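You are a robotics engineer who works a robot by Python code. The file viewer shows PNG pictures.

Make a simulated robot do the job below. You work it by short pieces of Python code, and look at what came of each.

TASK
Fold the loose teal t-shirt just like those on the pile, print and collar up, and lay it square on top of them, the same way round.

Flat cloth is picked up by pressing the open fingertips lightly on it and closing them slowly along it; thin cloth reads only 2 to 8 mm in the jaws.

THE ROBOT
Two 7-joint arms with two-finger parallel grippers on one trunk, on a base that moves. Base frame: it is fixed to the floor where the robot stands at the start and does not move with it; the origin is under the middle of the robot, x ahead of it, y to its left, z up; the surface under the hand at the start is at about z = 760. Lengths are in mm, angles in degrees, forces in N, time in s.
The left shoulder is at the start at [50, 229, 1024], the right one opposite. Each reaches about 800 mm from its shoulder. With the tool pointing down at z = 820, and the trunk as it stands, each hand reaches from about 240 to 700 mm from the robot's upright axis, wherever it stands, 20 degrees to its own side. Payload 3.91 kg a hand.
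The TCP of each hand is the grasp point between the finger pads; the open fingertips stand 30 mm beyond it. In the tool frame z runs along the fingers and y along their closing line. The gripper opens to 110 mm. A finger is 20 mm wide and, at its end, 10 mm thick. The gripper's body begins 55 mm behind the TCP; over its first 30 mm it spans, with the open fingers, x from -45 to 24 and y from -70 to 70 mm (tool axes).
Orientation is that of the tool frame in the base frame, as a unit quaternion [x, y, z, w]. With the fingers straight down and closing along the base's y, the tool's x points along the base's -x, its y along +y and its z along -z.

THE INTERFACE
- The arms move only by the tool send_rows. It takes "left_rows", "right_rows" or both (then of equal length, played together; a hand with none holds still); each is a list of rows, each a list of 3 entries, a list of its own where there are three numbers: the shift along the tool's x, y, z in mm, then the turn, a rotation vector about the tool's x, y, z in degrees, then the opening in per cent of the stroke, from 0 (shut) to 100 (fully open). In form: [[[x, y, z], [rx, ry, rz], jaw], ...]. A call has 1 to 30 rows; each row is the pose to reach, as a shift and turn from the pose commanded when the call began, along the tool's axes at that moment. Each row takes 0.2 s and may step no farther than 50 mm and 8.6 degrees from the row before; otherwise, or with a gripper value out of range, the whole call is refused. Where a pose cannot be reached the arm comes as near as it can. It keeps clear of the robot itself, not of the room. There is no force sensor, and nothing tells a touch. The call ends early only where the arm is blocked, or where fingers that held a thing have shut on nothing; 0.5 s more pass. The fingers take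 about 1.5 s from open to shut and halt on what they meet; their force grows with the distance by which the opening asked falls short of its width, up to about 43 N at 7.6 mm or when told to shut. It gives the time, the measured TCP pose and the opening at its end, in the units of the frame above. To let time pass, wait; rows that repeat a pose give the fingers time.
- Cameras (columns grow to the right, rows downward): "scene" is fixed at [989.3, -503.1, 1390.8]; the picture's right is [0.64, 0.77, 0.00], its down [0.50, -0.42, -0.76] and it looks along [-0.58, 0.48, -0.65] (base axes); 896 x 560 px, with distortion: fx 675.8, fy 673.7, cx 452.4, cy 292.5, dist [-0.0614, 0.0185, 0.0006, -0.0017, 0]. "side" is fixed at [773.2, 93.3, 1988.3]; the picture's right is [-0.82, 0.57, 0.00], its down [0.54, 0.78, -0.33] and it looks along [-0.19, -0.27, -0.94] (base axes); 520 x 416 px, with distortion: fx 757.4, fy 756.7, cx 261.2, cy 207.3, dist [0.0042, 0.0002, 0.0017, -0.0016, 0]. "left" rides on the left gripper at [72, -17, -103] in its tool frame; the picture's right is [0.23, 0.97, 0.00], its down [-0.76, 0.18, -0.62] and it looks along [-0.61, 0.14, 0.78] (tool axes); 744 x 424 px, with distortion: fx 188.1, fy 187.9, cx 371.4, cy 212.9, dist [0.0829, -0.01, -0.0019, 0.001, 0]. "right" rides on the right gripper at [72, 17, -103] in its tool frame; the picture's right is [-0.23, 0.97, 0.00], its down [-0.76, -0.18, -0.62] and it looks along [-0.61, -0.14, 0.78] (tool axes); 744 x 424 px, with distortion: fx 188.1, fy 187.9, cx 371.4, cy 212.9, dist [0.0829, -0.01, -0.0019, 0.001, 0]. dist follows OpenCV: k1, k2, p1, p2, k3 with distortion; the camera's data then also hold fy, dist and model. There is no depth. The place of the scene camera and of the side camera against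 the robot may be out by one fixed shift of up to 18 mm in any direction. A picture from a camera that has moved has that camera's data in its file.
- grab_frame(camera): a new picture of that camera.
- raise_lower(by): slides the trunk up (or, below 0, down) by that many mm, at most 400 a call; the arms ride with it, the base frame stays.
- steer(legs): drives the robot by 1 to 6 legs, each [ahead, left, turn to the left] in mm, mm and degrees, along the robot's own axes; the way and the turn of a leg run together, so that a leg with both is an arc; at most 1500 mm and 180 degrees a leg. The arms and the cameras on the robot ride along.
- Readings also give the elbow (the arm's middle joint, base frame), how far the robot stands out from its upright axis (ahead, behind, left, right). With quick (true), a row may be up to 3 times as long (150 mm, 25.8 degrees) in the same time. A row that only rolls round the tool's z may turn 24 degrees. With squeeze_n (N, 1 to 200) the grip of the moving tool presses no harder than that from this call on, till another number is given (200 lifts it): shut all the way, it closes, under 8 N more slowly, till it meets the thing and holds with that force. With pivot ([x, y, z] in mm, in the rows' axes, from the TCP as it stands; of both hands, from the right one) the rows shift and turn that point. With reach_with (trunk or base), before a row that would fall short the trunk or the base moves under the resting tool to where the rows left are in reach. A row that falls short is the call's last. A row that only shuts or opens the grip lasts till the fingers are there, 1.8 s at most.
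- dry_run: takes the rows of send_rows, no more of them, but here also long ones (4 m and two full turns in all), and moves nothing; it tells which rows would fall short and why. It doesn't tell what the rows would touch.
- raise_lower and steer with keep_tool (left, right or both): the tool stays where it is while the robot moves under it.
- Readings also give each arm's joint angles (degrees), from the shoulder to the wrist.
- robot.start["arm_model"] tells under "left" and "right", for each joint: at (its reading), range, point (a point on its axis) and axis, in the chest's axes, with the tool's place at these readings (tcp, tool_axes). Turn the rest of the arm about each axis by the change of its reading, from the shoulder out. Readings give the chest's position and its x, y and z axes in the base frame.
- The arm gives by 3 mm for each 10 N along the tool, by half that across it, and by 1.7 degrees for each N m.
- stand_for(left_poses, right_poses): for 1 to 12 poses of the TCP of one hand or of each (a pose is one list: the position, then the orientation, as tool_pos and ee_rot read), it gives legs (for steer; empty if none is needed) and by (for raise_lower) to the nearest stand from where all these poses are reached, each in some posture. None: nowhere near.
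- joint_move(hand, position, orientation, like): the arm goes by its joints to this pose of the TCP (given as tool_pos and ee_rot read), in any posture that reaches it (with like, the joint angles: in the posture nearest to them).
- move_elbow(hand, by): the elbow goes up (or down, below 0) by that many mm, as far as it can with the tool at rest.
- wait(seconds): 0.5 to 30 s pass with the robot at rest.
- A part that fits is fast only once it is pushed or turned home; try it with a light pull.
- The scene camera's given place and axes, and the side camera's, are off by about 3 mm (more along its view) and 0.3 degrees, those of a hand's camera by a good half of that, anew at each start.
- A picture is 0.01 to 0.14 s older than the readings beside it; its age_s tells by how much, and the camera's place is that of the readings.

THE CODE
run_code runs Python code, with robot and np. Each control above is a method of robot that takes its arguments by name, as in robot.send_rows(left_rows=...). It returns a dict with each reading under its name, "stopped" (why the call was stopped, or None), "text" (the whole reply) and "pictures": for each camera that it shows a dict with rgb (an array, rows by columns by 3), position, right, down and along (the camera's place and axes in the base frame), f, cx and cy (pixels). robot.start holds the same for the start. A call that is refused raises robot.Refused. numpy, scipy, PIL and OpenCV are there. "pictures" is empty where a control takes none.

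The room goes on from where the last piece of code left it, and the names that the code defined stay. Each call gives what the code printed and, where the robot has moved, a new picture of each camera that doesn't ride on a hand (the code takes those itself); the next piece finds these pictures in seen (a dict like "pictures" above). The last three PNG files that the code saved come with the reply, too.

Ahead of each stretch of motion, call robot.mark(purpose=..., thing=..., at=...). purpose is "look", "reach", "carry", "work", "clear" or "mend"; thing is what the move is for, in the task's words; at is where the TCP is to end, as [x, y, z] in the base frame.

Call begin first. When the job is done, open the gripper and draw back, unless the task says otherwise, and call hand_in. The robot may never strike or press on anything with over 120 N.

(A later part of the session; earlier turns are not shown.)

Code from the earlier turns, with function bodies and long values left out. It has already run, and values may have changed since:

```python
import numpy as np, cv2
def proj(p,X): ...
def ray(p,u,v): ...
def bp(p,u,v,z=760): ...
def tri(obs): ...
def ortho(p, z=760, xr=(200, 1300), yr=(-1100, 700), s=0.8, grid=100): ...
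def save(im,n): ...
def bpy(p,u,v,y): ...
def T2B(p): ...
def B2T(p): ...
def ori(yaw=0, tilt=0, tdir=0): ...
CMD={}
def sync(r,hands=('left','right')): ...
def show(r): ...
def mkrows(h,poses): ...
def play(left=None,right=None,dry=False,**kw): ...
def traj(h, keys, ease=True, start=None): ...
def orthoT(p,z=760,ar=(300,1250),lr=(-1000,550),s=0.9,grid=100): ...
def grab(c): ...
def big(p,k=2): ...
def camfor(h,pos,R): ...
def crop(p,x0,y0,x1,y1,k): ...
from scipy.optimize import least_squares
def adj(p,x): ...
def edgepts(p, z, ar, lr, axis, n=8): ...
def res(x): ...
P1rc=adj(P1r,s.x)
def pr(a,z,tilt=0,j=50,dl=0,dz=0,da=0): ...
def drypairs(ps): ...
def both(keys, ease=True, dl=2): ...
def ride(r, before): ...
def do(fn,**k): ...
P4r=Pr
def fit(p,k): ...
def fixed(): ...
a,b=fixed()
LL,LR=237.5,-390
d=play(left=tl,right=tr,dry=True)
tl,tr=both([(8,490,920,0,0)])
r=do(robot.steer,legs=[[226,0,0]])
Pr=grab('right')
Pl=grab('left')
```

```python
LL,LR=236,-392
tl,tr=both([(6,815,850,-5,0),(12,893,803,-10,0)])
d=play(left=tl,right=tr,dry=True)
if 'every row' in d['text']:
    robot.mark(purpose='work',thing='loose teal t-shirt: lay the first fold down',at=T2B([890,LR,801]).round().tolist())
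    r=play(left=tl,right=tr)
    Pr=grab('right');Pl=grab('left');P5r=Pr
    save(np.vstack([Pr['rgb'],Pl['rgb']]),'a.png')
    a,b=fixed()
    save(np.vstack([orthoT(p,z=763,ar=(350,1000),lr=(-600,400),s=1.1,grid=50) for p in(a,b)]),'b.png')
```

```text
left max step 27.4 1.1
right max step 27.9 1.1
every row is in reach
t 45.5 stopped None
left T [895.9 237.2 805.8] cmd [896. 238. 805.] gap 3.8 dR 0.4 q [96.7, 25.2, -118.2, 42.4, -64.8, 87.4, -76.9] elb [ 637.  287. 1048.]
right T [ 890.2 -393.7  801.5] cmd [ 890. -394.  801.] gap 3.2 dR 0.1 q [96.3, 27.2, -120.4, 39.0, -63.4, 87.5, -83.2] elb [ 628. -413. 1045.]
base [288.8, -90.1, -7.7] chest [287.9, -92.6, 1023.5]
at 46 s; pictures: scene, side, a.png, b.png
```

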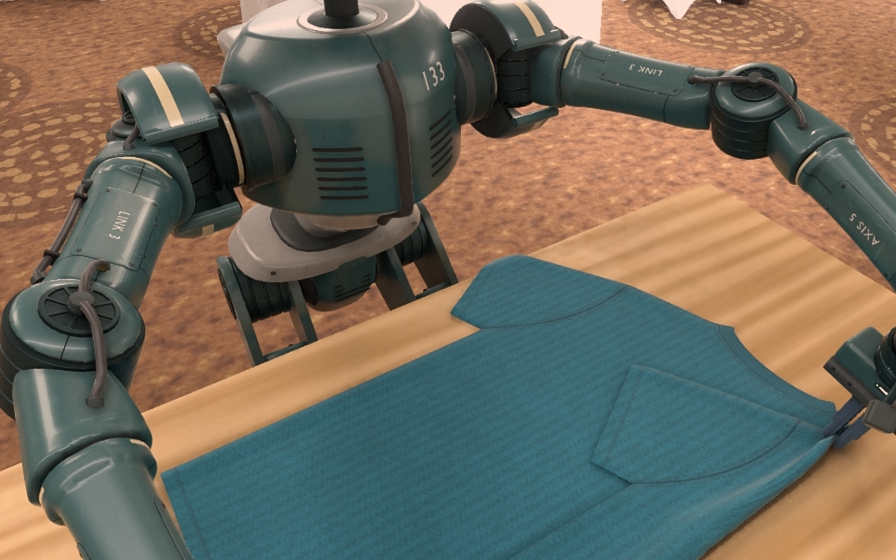

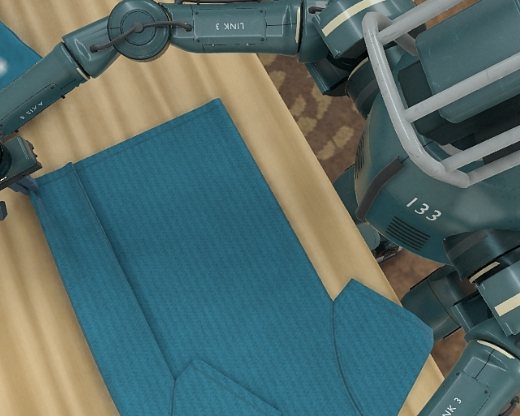

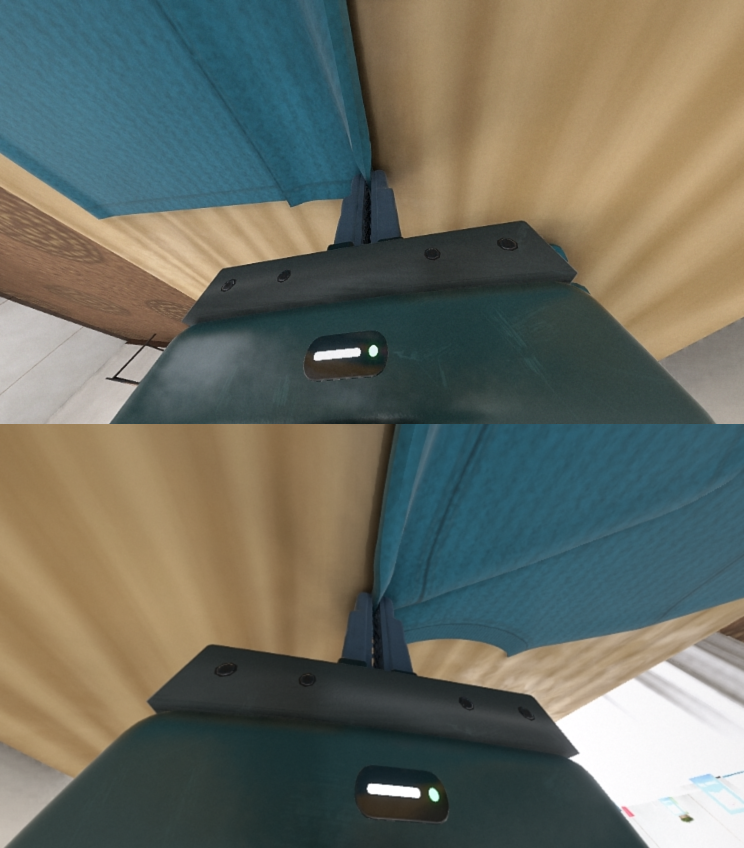

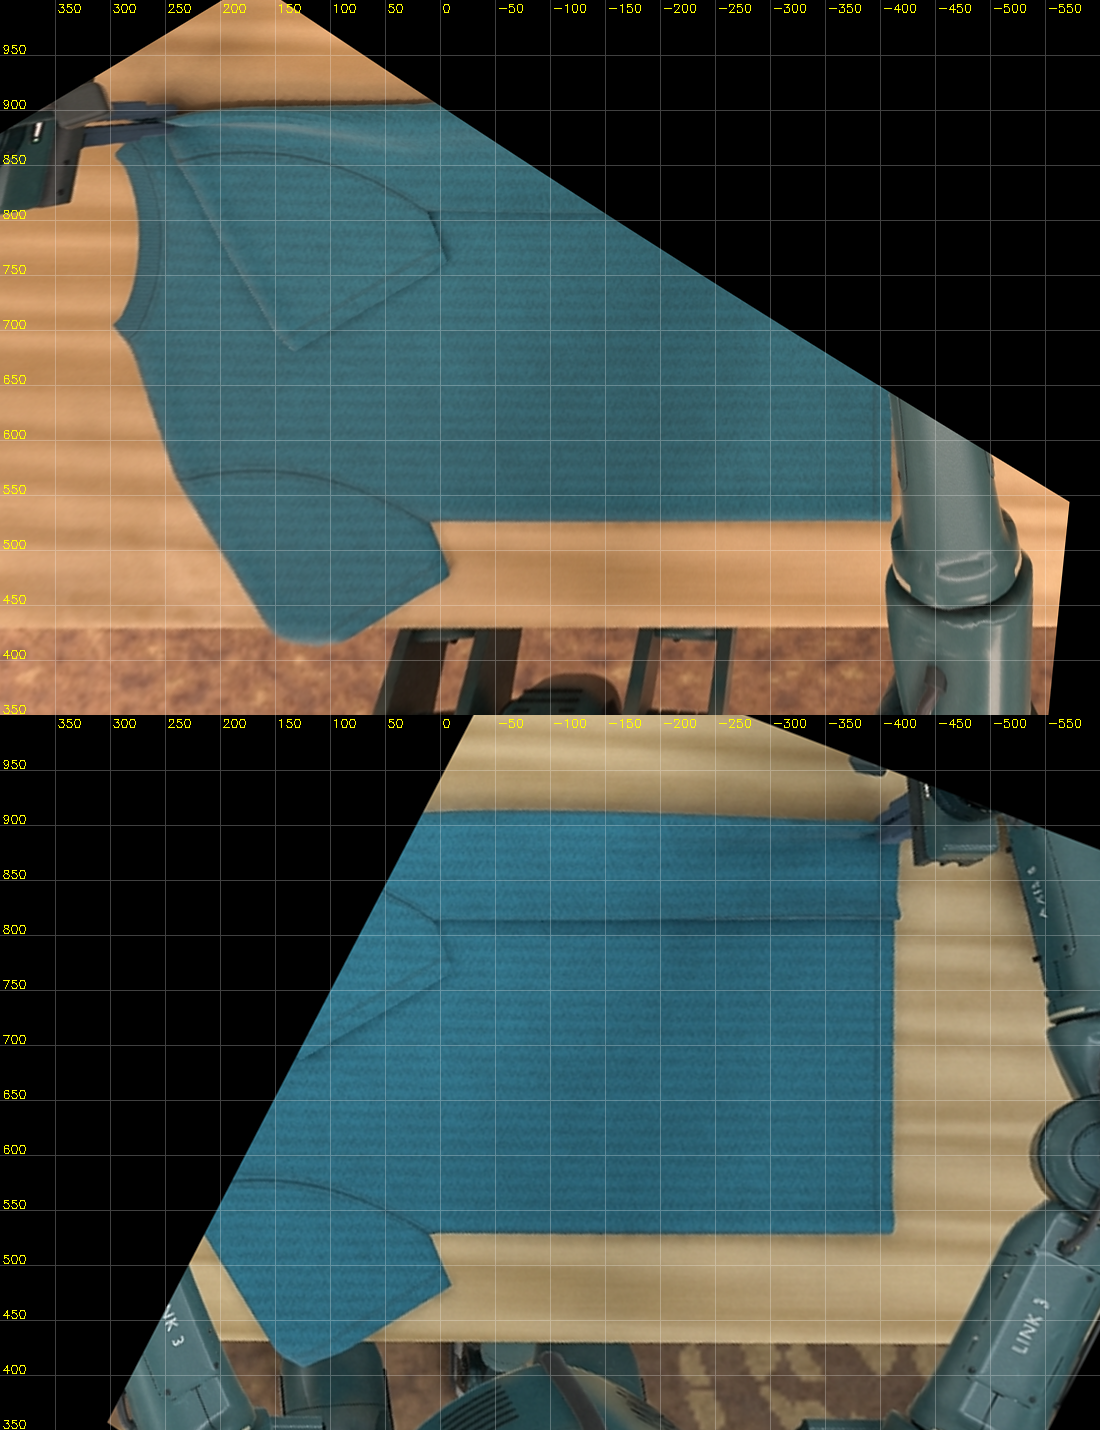

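```python
robot.mark(purpose='clear',thing='loose teal t-shirt',at=T2B([895,LR,870]).round().tolist())
tl,tr=both([(4,905,805,-8,30),(6,908,815,-6,36),(10,895,880,-2,40)])
d=play(left=tl,right=tr,dry=True)
if 'every row' in d['text']:
    r=play(left=tl,right=tr)
    Pr=grab('right');Pl=grab('left');P6r=Pr;P6l=Pl
    save(np.vstack([Pr['rgb'],Pl['rgb']]),'a.png')
    a,b=fixed()
    save(np.vstack([orthoT(p,z=763,ar=(350,1000),lr=(-600,400),s=1.1,grid=50) for p in(a,b)]),'b.png')
```

```text
left max step 22.3 1.3
right max step 22.3 1.3
every row is in reach
t 48.4 stopped None
left T [898.3 237.9 882.4] cmd [898. 238. 882.] gap 42.6 dR 0.2 q [106.6, 31.0, -116.6, 53.9, -67.4, 86.5, -71.5] elb [ 615.  317. 1093.]
right T [ 891.8 -393.8  877.5] cmd [ 892. -394.  878.] gap 44.2 dR 0.2 q [107.0, 34.0, -119.1, 52.5, -66.6, 85.7, -76.9] elb [ 603. -445. 1092.]
base [288.8, -90.1, -7.7] chest [288.0, -92.6, 1023.4]
at 48 s; pictures: scene, side, a.png, b.png
```

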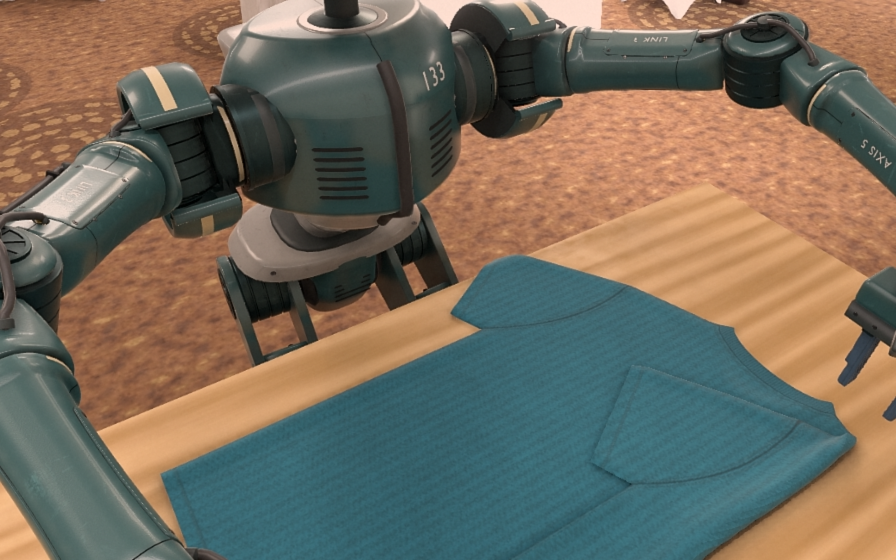

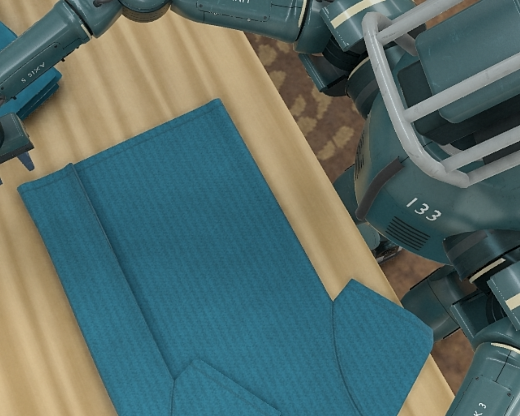

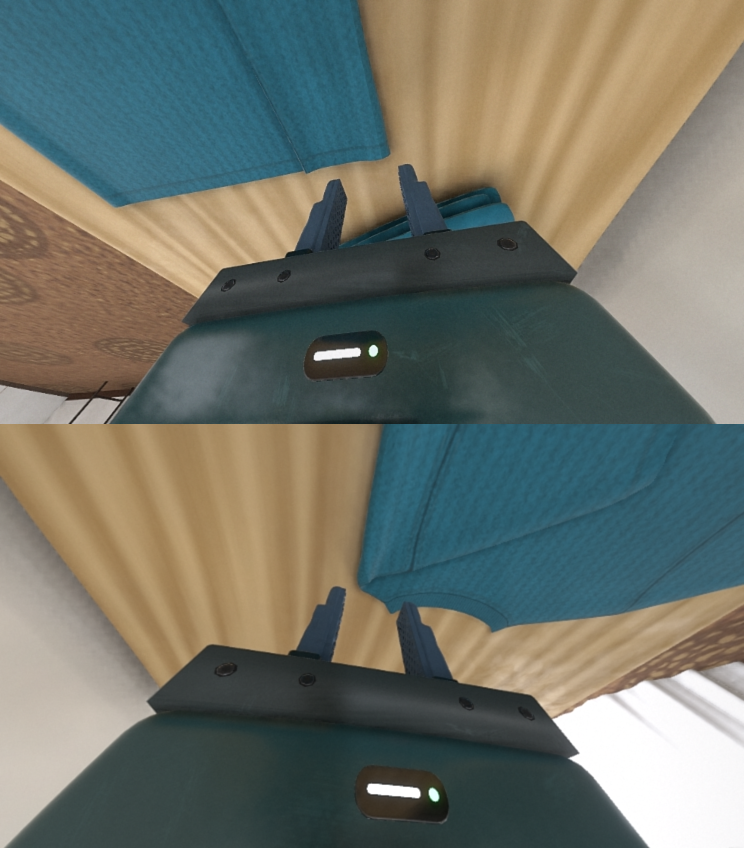

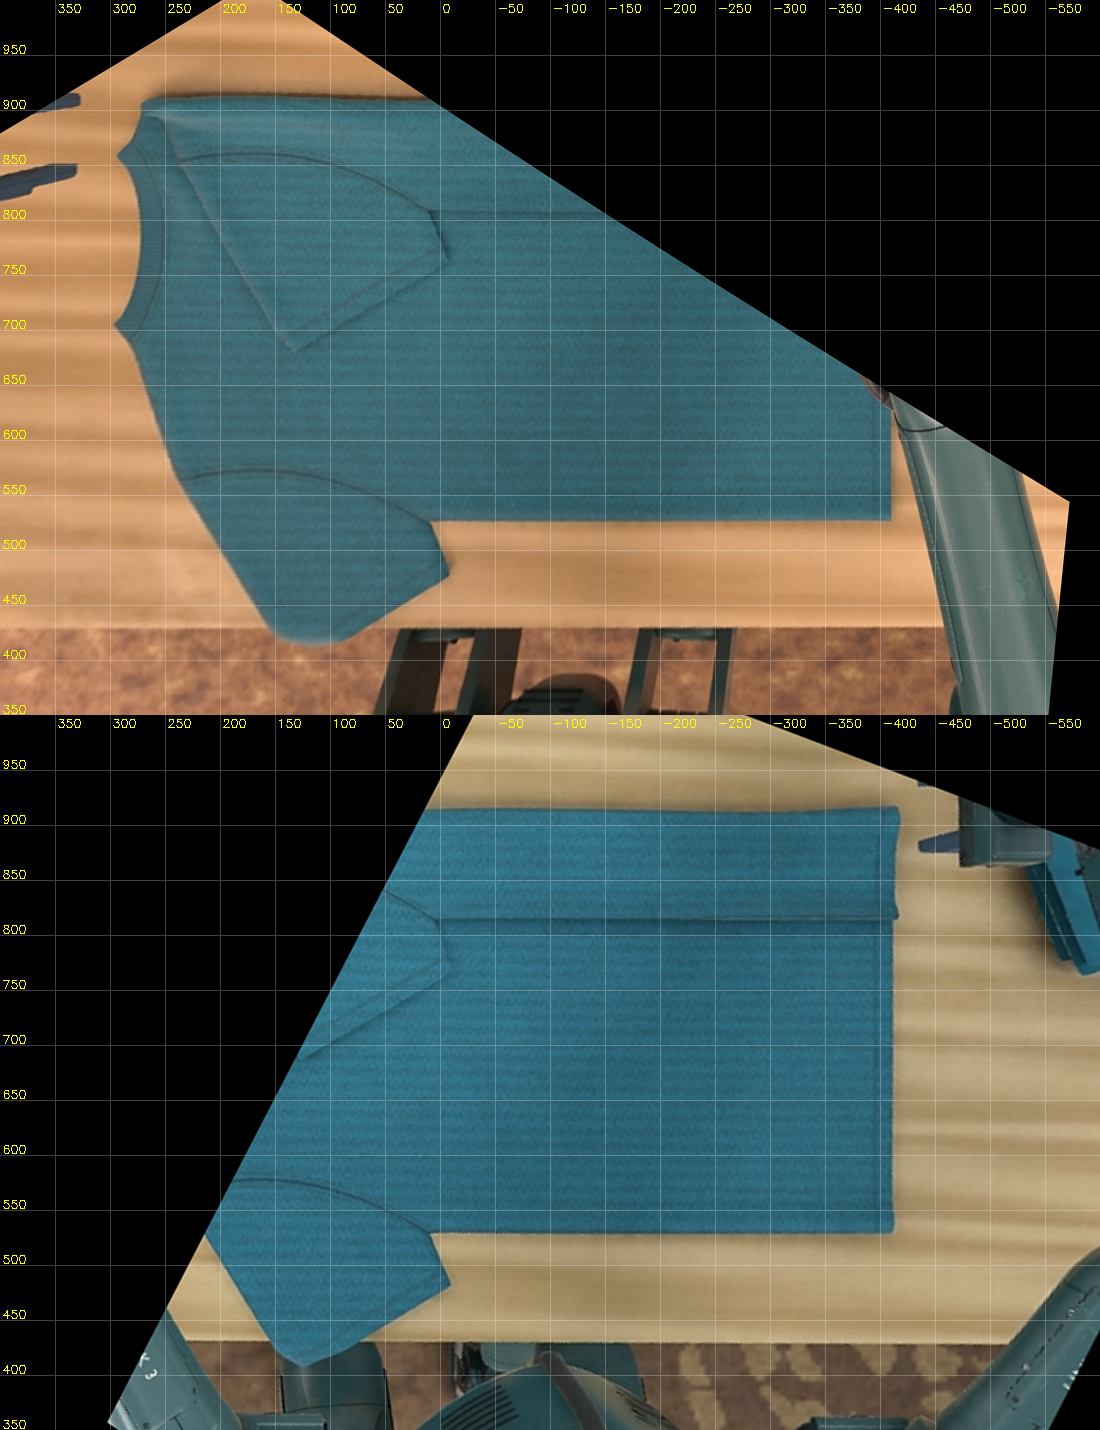

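```python
save(orthoT(P4r,z=760,ar=(350,1300),lr=(-1300,-100),s=0.8,grid=50),'a.png')
save(np.hstack([orthoT(p,z=805,ar=(700,1200),lr=(-930,-420),s=1.4,grid=50) for p in (P4r,P5r)]),'b.png')
save(np.hstack([orthoT(P6r,z=766,ar=(480,1100),lr=(-560,-300),s=1.5,grid=50),orthoT(P6l,z=770,ar=(480,1100),lr=(100,360),s=1.5,grid=50)]),'c.png')
```

```text
at 48 s; pictures: a.png, b.png, c.png
```

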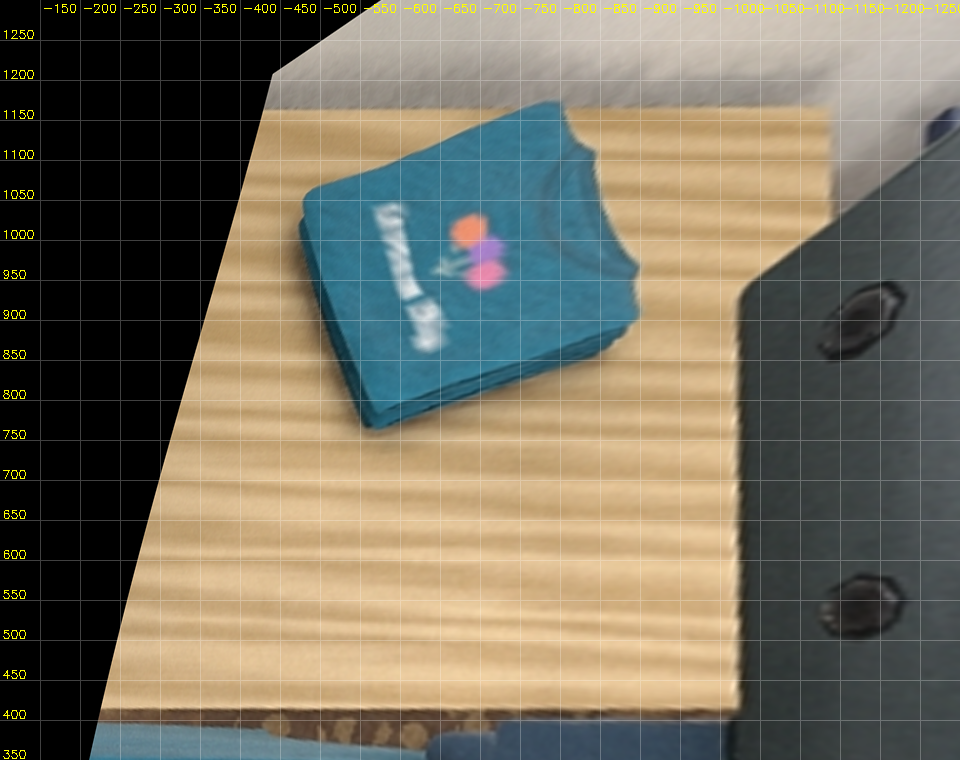

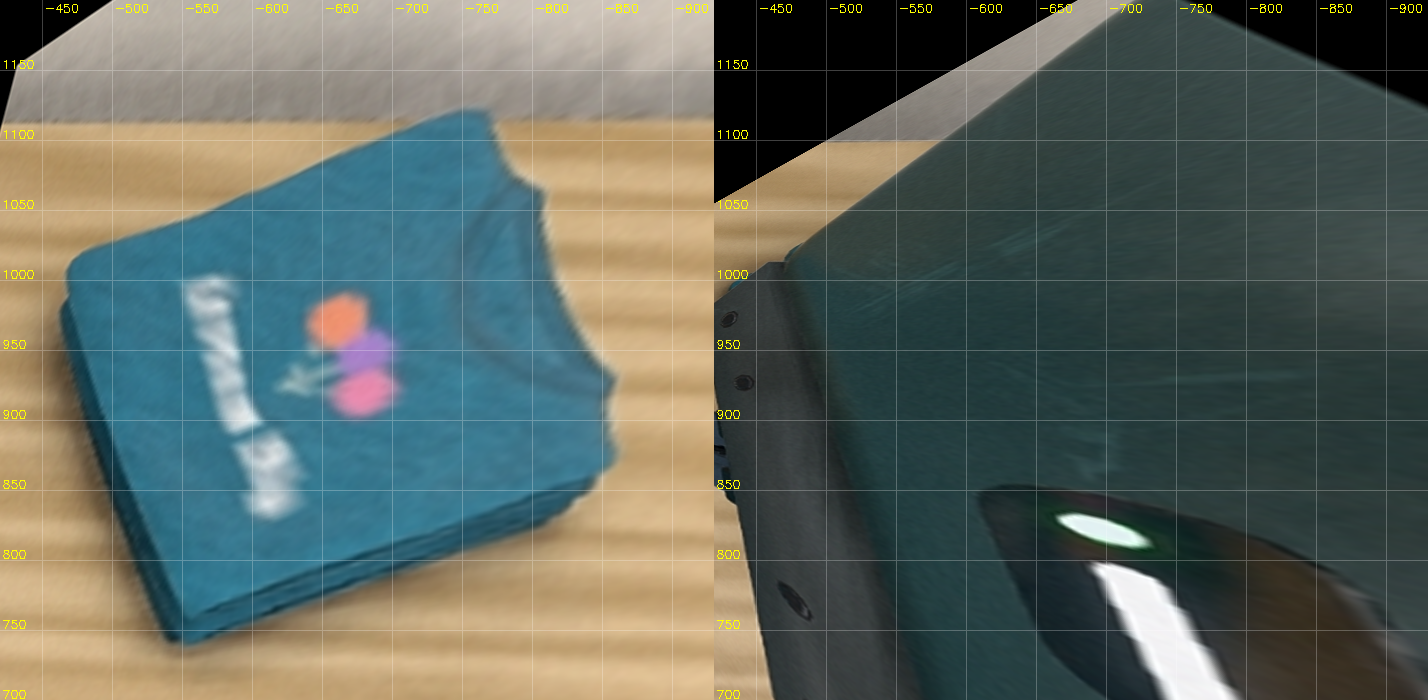

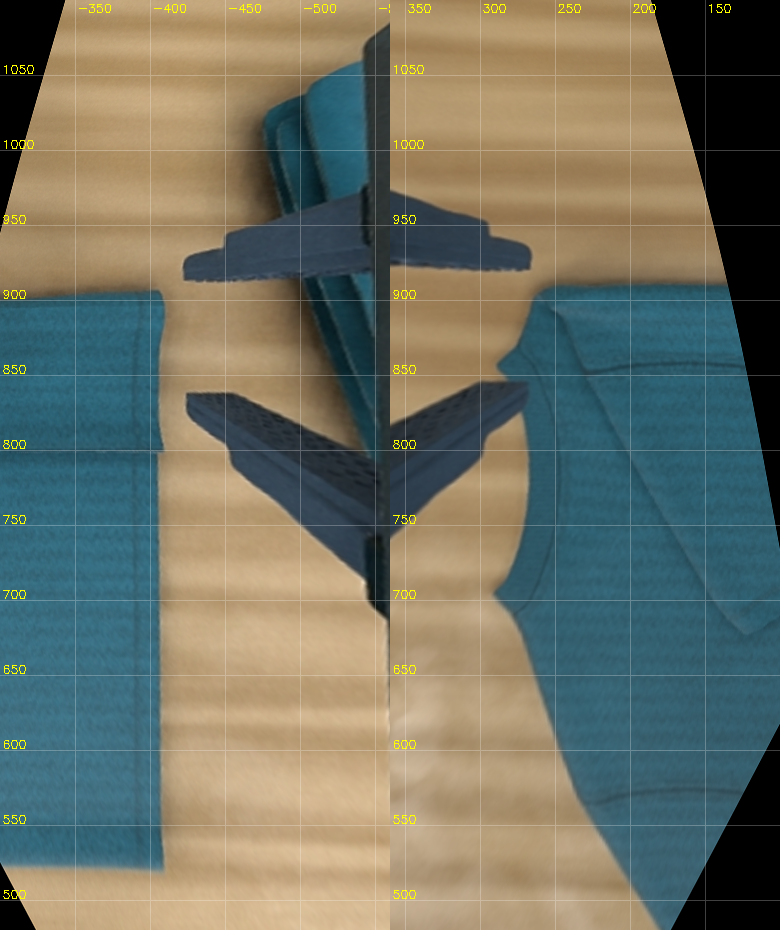

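```python
E4={'near':edgepts(P4r,760,(405,430),(-980,-300),'a'),'far1':edgepts(P4r,760,(1145,1185),(-680,-450),'a',4),'far2':edgepts(P4r,760,(1145,1185),(-1120,-860),'a',4)}
def res4(x):
    c=adj(P4r,x);f=lambda k:np.array([B2T(bp(c,u,v,760)) for u,v in E4[k][0]])
    return np.r_[(f('near')[:,0]-427)/2,(f('far1')[:,0]-1203)/4,(f('far2')[:,0]-1203)/4,x[:3]/1.0,x[3:]/4]
s=least_squares(res4,np.zeros(6));print(s.x.round(2),np.round(s.fun,1));P4rc=adj(P4r,s.x)
ims=[]
for z in (800,810):
    ims.append(np.hstack([orthoT(p,z=z,ar=(730,1200),lr=(-920,-440),s=1.5,grid=50) for p in (P1rc,P4rc)]))
save(np.vstack(ims),'b.png')
```

```text
[ 0.39 -1.39  0.62 -3.38  0.44  4.07] [-0.1  0.4  0.3  1.   1.2 -1.1 -0.6 -0.2 -0.5 -0.4 -0.4 -0.3 -0.1  0.2
  0.2  0.3  0.4 -1.4  0.6 -0.8  0.1  1. ]
at 48 s; pictures: b.png
```

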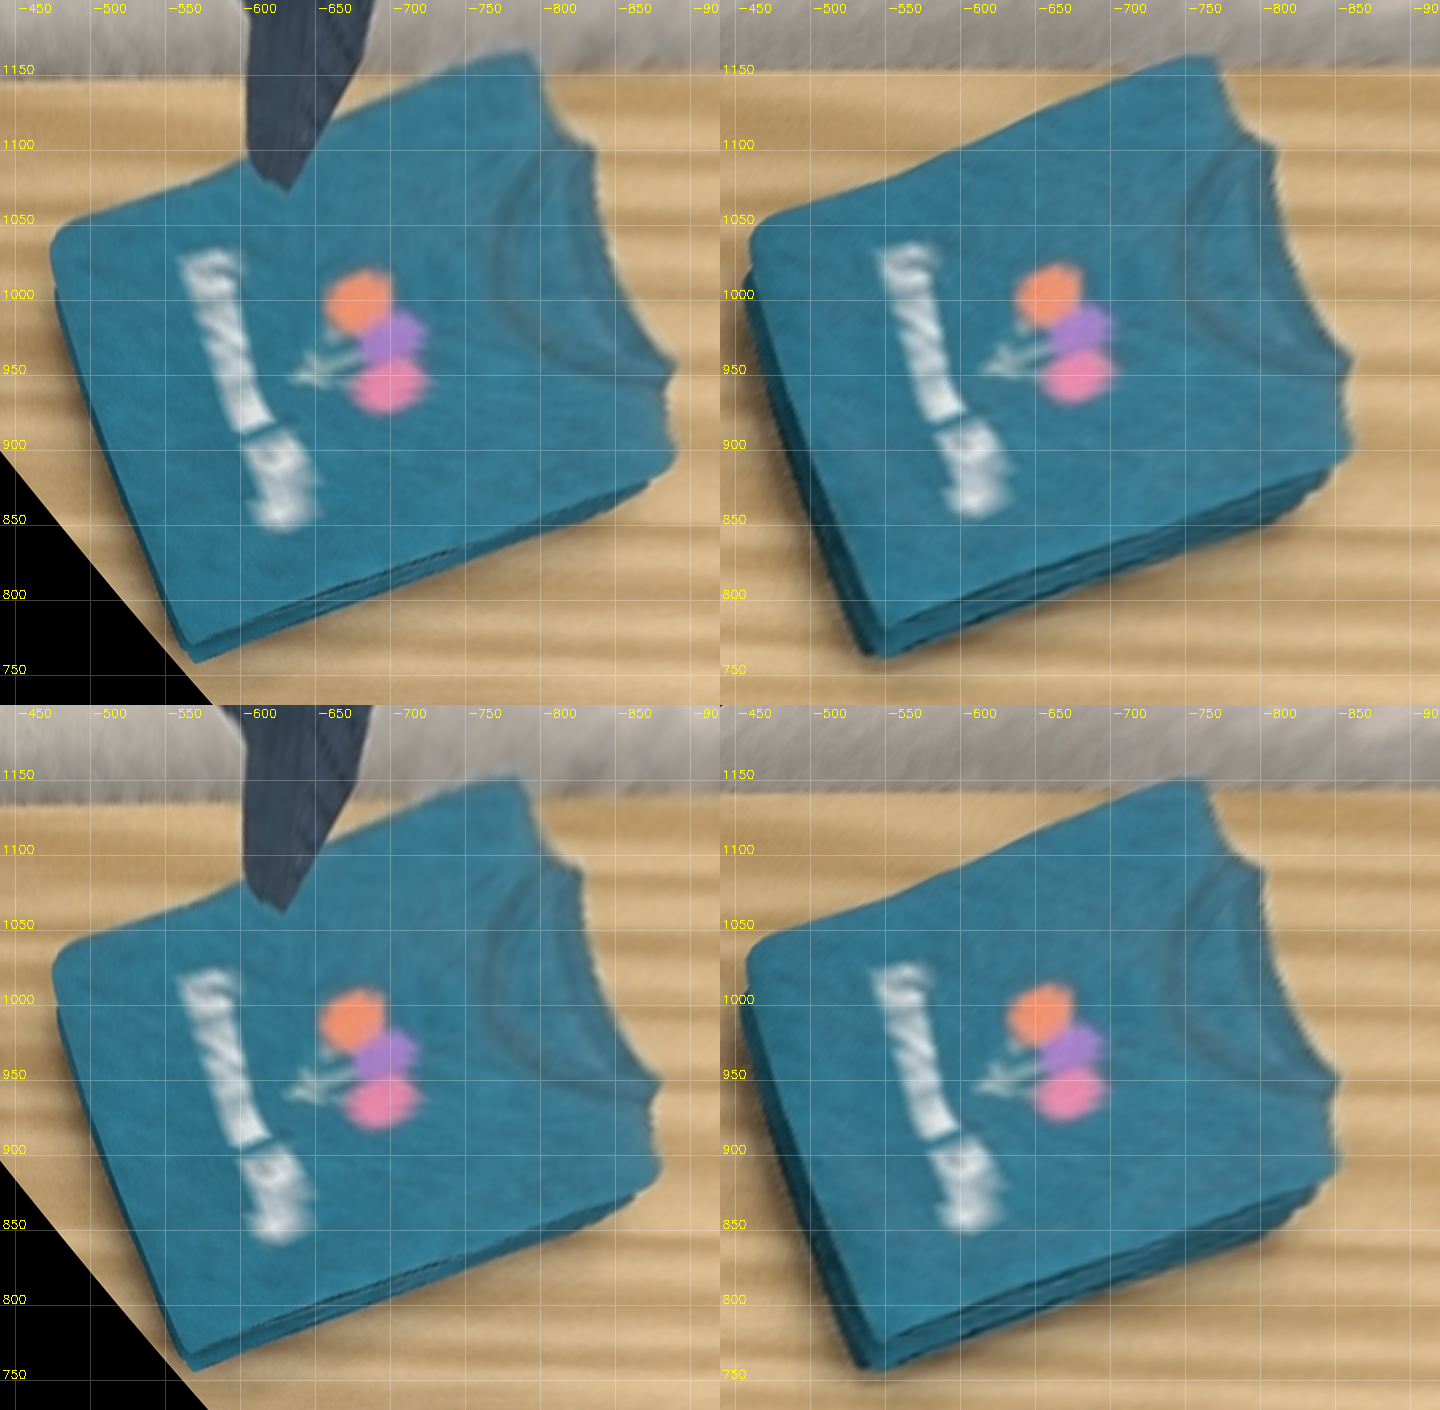

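```python
robot.mark(purpose='reach',thing='loose teal t-shirt, near sleeve and hem corner',at=T2B([547,-392,792]).round().tolist())
r=do(robot.steer,legs=[[-125,-65,0]])
tl=traj('left',[(7,[530,142,862],ori(90),37),(12,[461,135,822],ori(90),36.5)])
tr=traj('right',[(7,[590,-408,855],ori(-90),34),(12,[547,-390,818],ori(-90),33)])
d=play(left=tl,right=tr,dry=True)
if 'every row' in d['text']:
    r=play(left=tl,right=tr)
    Pr=grab('right');Pl=grab('left')
    save(np.vstack([Pr['rgb'],Pl['rgb']]),'a.png')
    save(np.hstack([orthoT(Pl,z=766,ar=(370,700),lr=(20,260),s=2.5,grid=50),orthoT(Pr,z=763,ar=(420,750),lr=(-520,-300),s=2.5,grid=50)]),'c.png')
```

```text
t 50.0 stopped None
left T [776.  173.5 882.2] cmd [776.  173.5 882.2] gap 42.6 dR 0.0 q [106.5, 31.0, -116.6, 53.8, -67.4, 86.5, -71.5] elb [ 494.  252. 1093.]
right T [ 770.7 -458.7  878.2] cmd [ 770.7 -458.7  878.2] gap 44.2 dR 0.0 q [106.9, 33.9, -119.0, 52.3, -66.6, 85.8, -77.0] elb [ 482. -509. 1092.]
base [157.2, -144.7, -7.8] chest [158.8, -141.7, 1023.6]
left max step 48.1 0.5
right max step 36.9 0.4
every row is in reach
t 52.8 stopped None
left T [460.3 135.  821.6] cmd [461. 135. 822.] gap 39.7 dR 0.3 q [119.8, 72.7, -125.1, 142.1, -89.7, 79.2, -22.9] elb [ 327.  399. 1067.]
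right T [ 546.6 -389.5  817. ] cmd [ 547. -390.  818.] gap 38.1 dR 0.2 q [116.2, 63.0, -123.8, 123.2, -85.7, 75.4, -34.2] elb [ 367. -619. 1082.]
base [156.7, -145.0, -7.8] chest [158.5, -141.9, 1023.2]
at 53 s; pictures: scene, side, a.png, c.png
```

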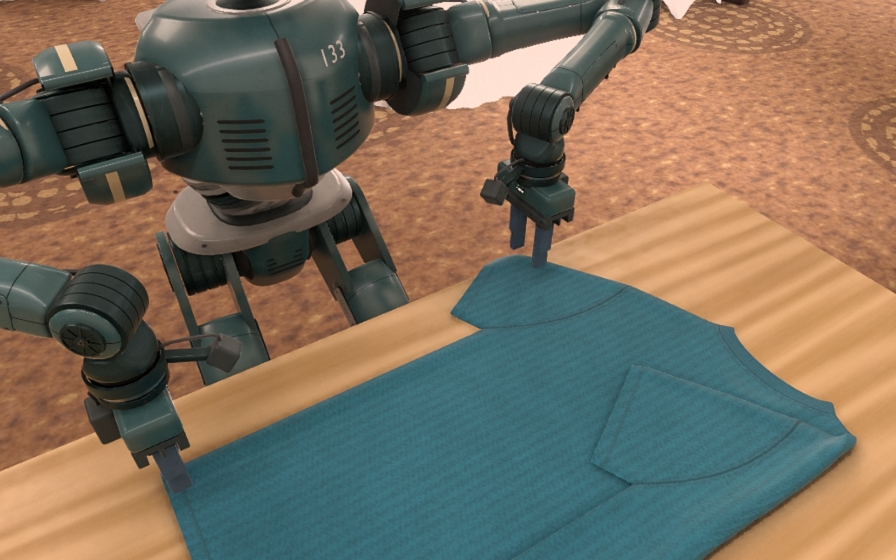

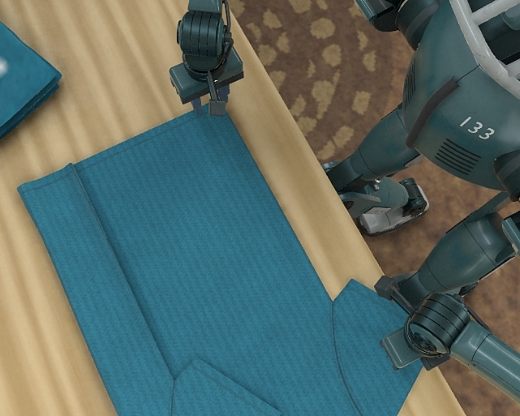

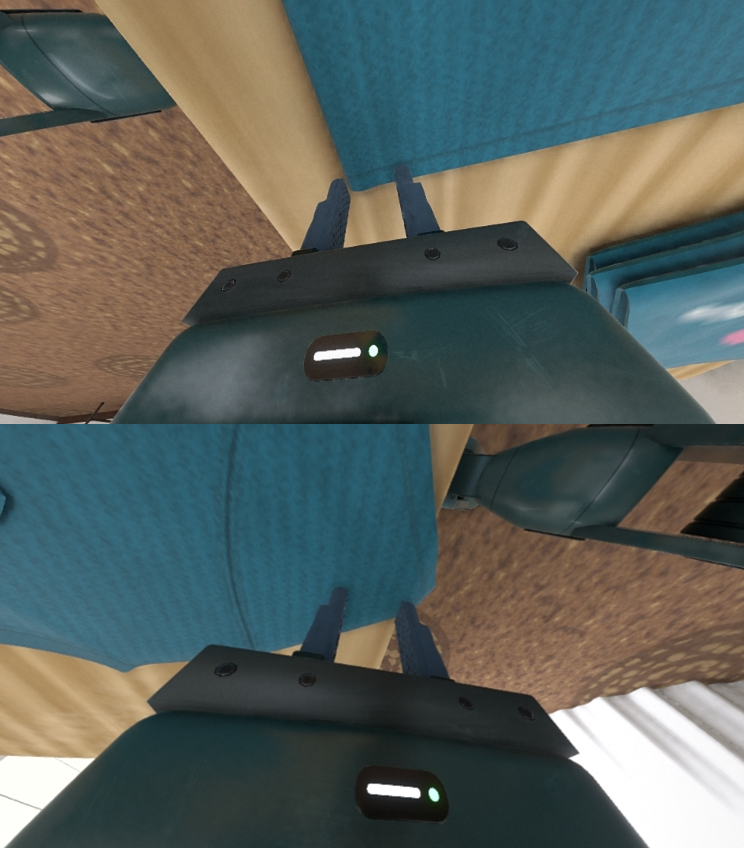

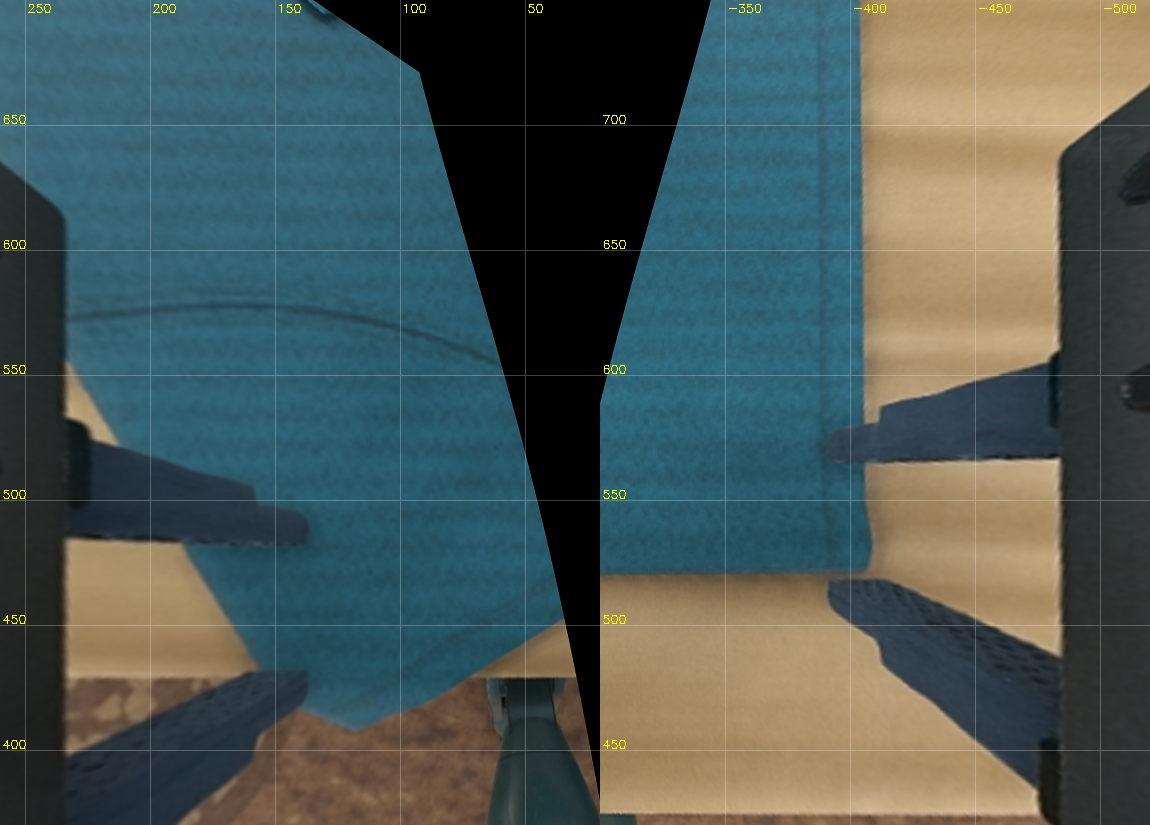

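```python
def closing(h,p,R,j0,dirv,n=8,gap_end=3):
    # close from j0 per cent while the finger on the +dirv side stays where it is
    out=[];dirv=np.array(dirv,float);w0=j0*1.1
    for k in range(1,n+1):
        w=w0*(1-k/n)
        out.append((T2B(np.array(p,float)+dirv*(w0-max(w,gap_end))/2),R,w/1.1))
    return out
pl=[463,135,792.5];prr=[550,-388,788.5]
tl=traj('left',[(3,[463,135,801],ori(90),36.5),(6,pl,ori(90),36.5)])+closing('left',pl,ori(90),36.5,[1,0,0])
tr=traj('right',[(3,[550,-388,797],ori(-90),33),(6,prr,ori(-90),33)])+closing('right',prr,ori(-90),33,[1,0,0])
r=play(left=tl,right=tr)
Pr=grab('right');Pl=grab('left')
save(np.vstack([crop(Pr,220,60,520,260,4),crop(Pl,220,60,520,260,4)]),'a.png')
```

```text
left max step 9.3 0.0
right max step 9.4 0.0
t 56.3 stopped None
left T [479.9 134.9 794.1] cmd [481.6 135.  792.5] gap 2.2 dR 0.3 q [109.9, 70.3, -121.2, 137.7, -94.9, 76.8, -23.4] elb [ 345.  394. 1054.]
right T [ 565.6 -388.   790.2] cmd [ 566.7 -388.   788.5] gap 3.2 dR 0.4 q [111.4, 59.8, -124.2, 118.6, -88.1, 71.3, -35.1] elb [ 386. -609. 1075.]
base [159.8, -140.2, -7.9] chest [157.7, -141.6, 1022.9]
at 56 s; pictures: scene, side, a.png
```

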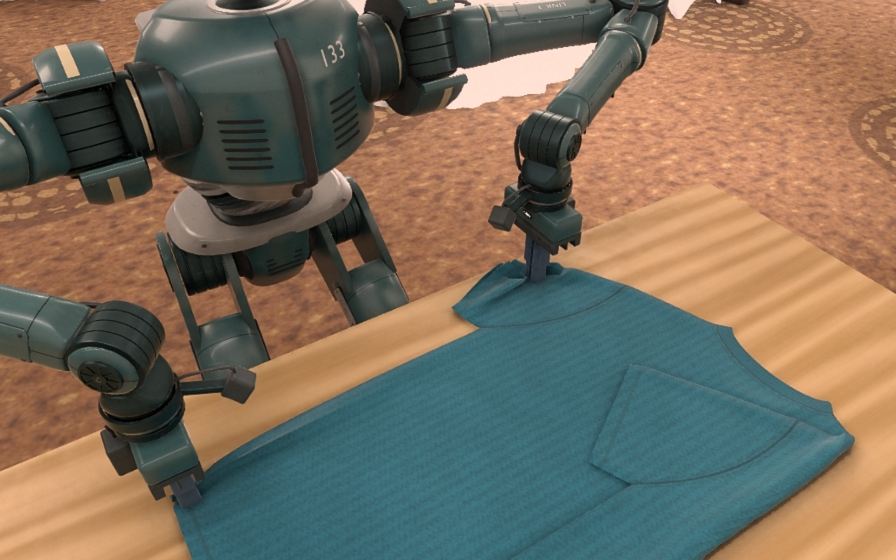

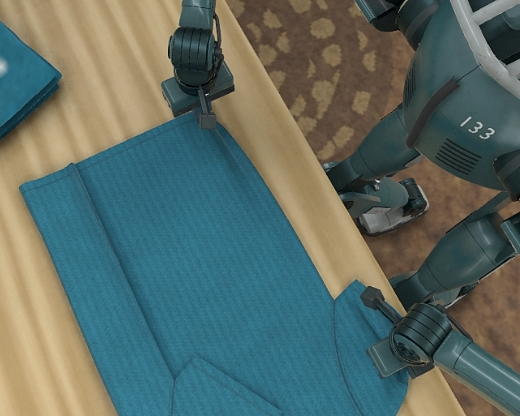

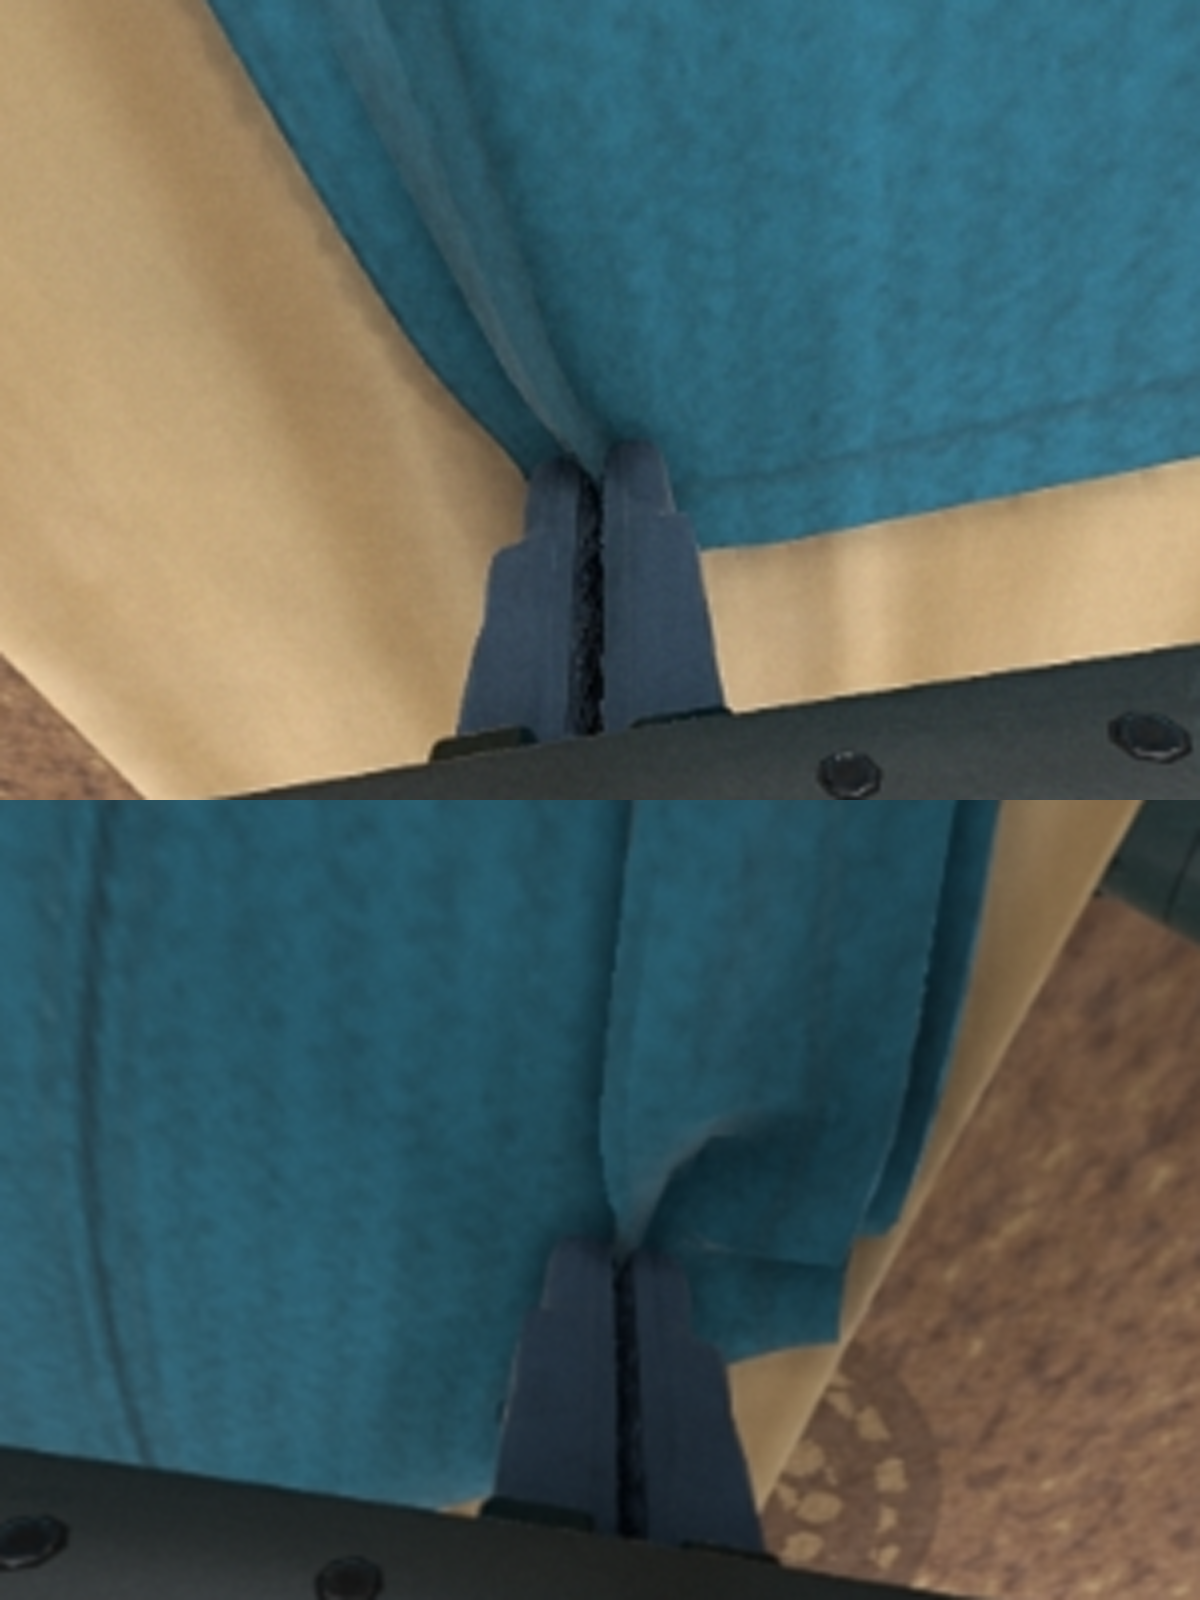

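```python
def arc(h,c,l,yaw,tilt,z0,z1,n=16,k=0.85):
    a0=B2T(CMD[h][0])[0];r=c-a0;out=[]
    for i in range(1,n+1):
        s=i/n;s=0.5*s+0.5*(3*s*s-2*s**3);ph=np.pi*s
        R=ori(yaw,tilt*s,0)
        tip=T2B([c-r*np.cos(ph),l,z0-30+(z1-z0)*s+k*r*np.sin(ph)])
        out.append((tip-R.apply([0,0,30]),R,0))
    return out
tl=arc('left',626,135.5,90,-8,795,809);tr=arc('right',619,-388.5,-90,-20,791,803,k=0.95)
d=play(left=tl,right=tr,dry=True)
if 'every row' in d['text']:
    robot.mark(purpose='work',thing='loose teal t-shirt: fold the second side over',at=tl[-1][0].round().tolist())
    r=play(left=tl,right=tr)
    Pr=grab('right');Pl=grab('left')
    save(np.vstack([Pr['rgb'],Pl['rgb']]),'a.png')
    a,b=fixed()
    save(np.vstack([orthoT(p,z=768,ar=(450,1000),lr=(-600,400),s=1.2,grid=50) for p in(a,b)]),'b.png')
```

```text
every row is in reach
t 60.0 stopped None
left T [773.6 135.7 809. ] cmd [774.6 135.5 808.7] gap 2.2 dR 0.3 q [95.1, 25.0, -110.1, 47.2, -71.4, 87.5, -69.9] elb [ 515.  221. 1043.]
right T [ 681.2 -388.5  801.4] cmd [ 681.6 -388.5  801.2] gap 2.9 dR 0.2 q [100.7, 34.8, -118.5, 69.2, -63.7, 90.1, -62.1] elb [ 485. -513. 1064.]
base [159.8, -140.1, -7.9] chest [158.0, -141.6, 1024.1]
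at 60 s; pictures: scene, side, a.png, b.png
```

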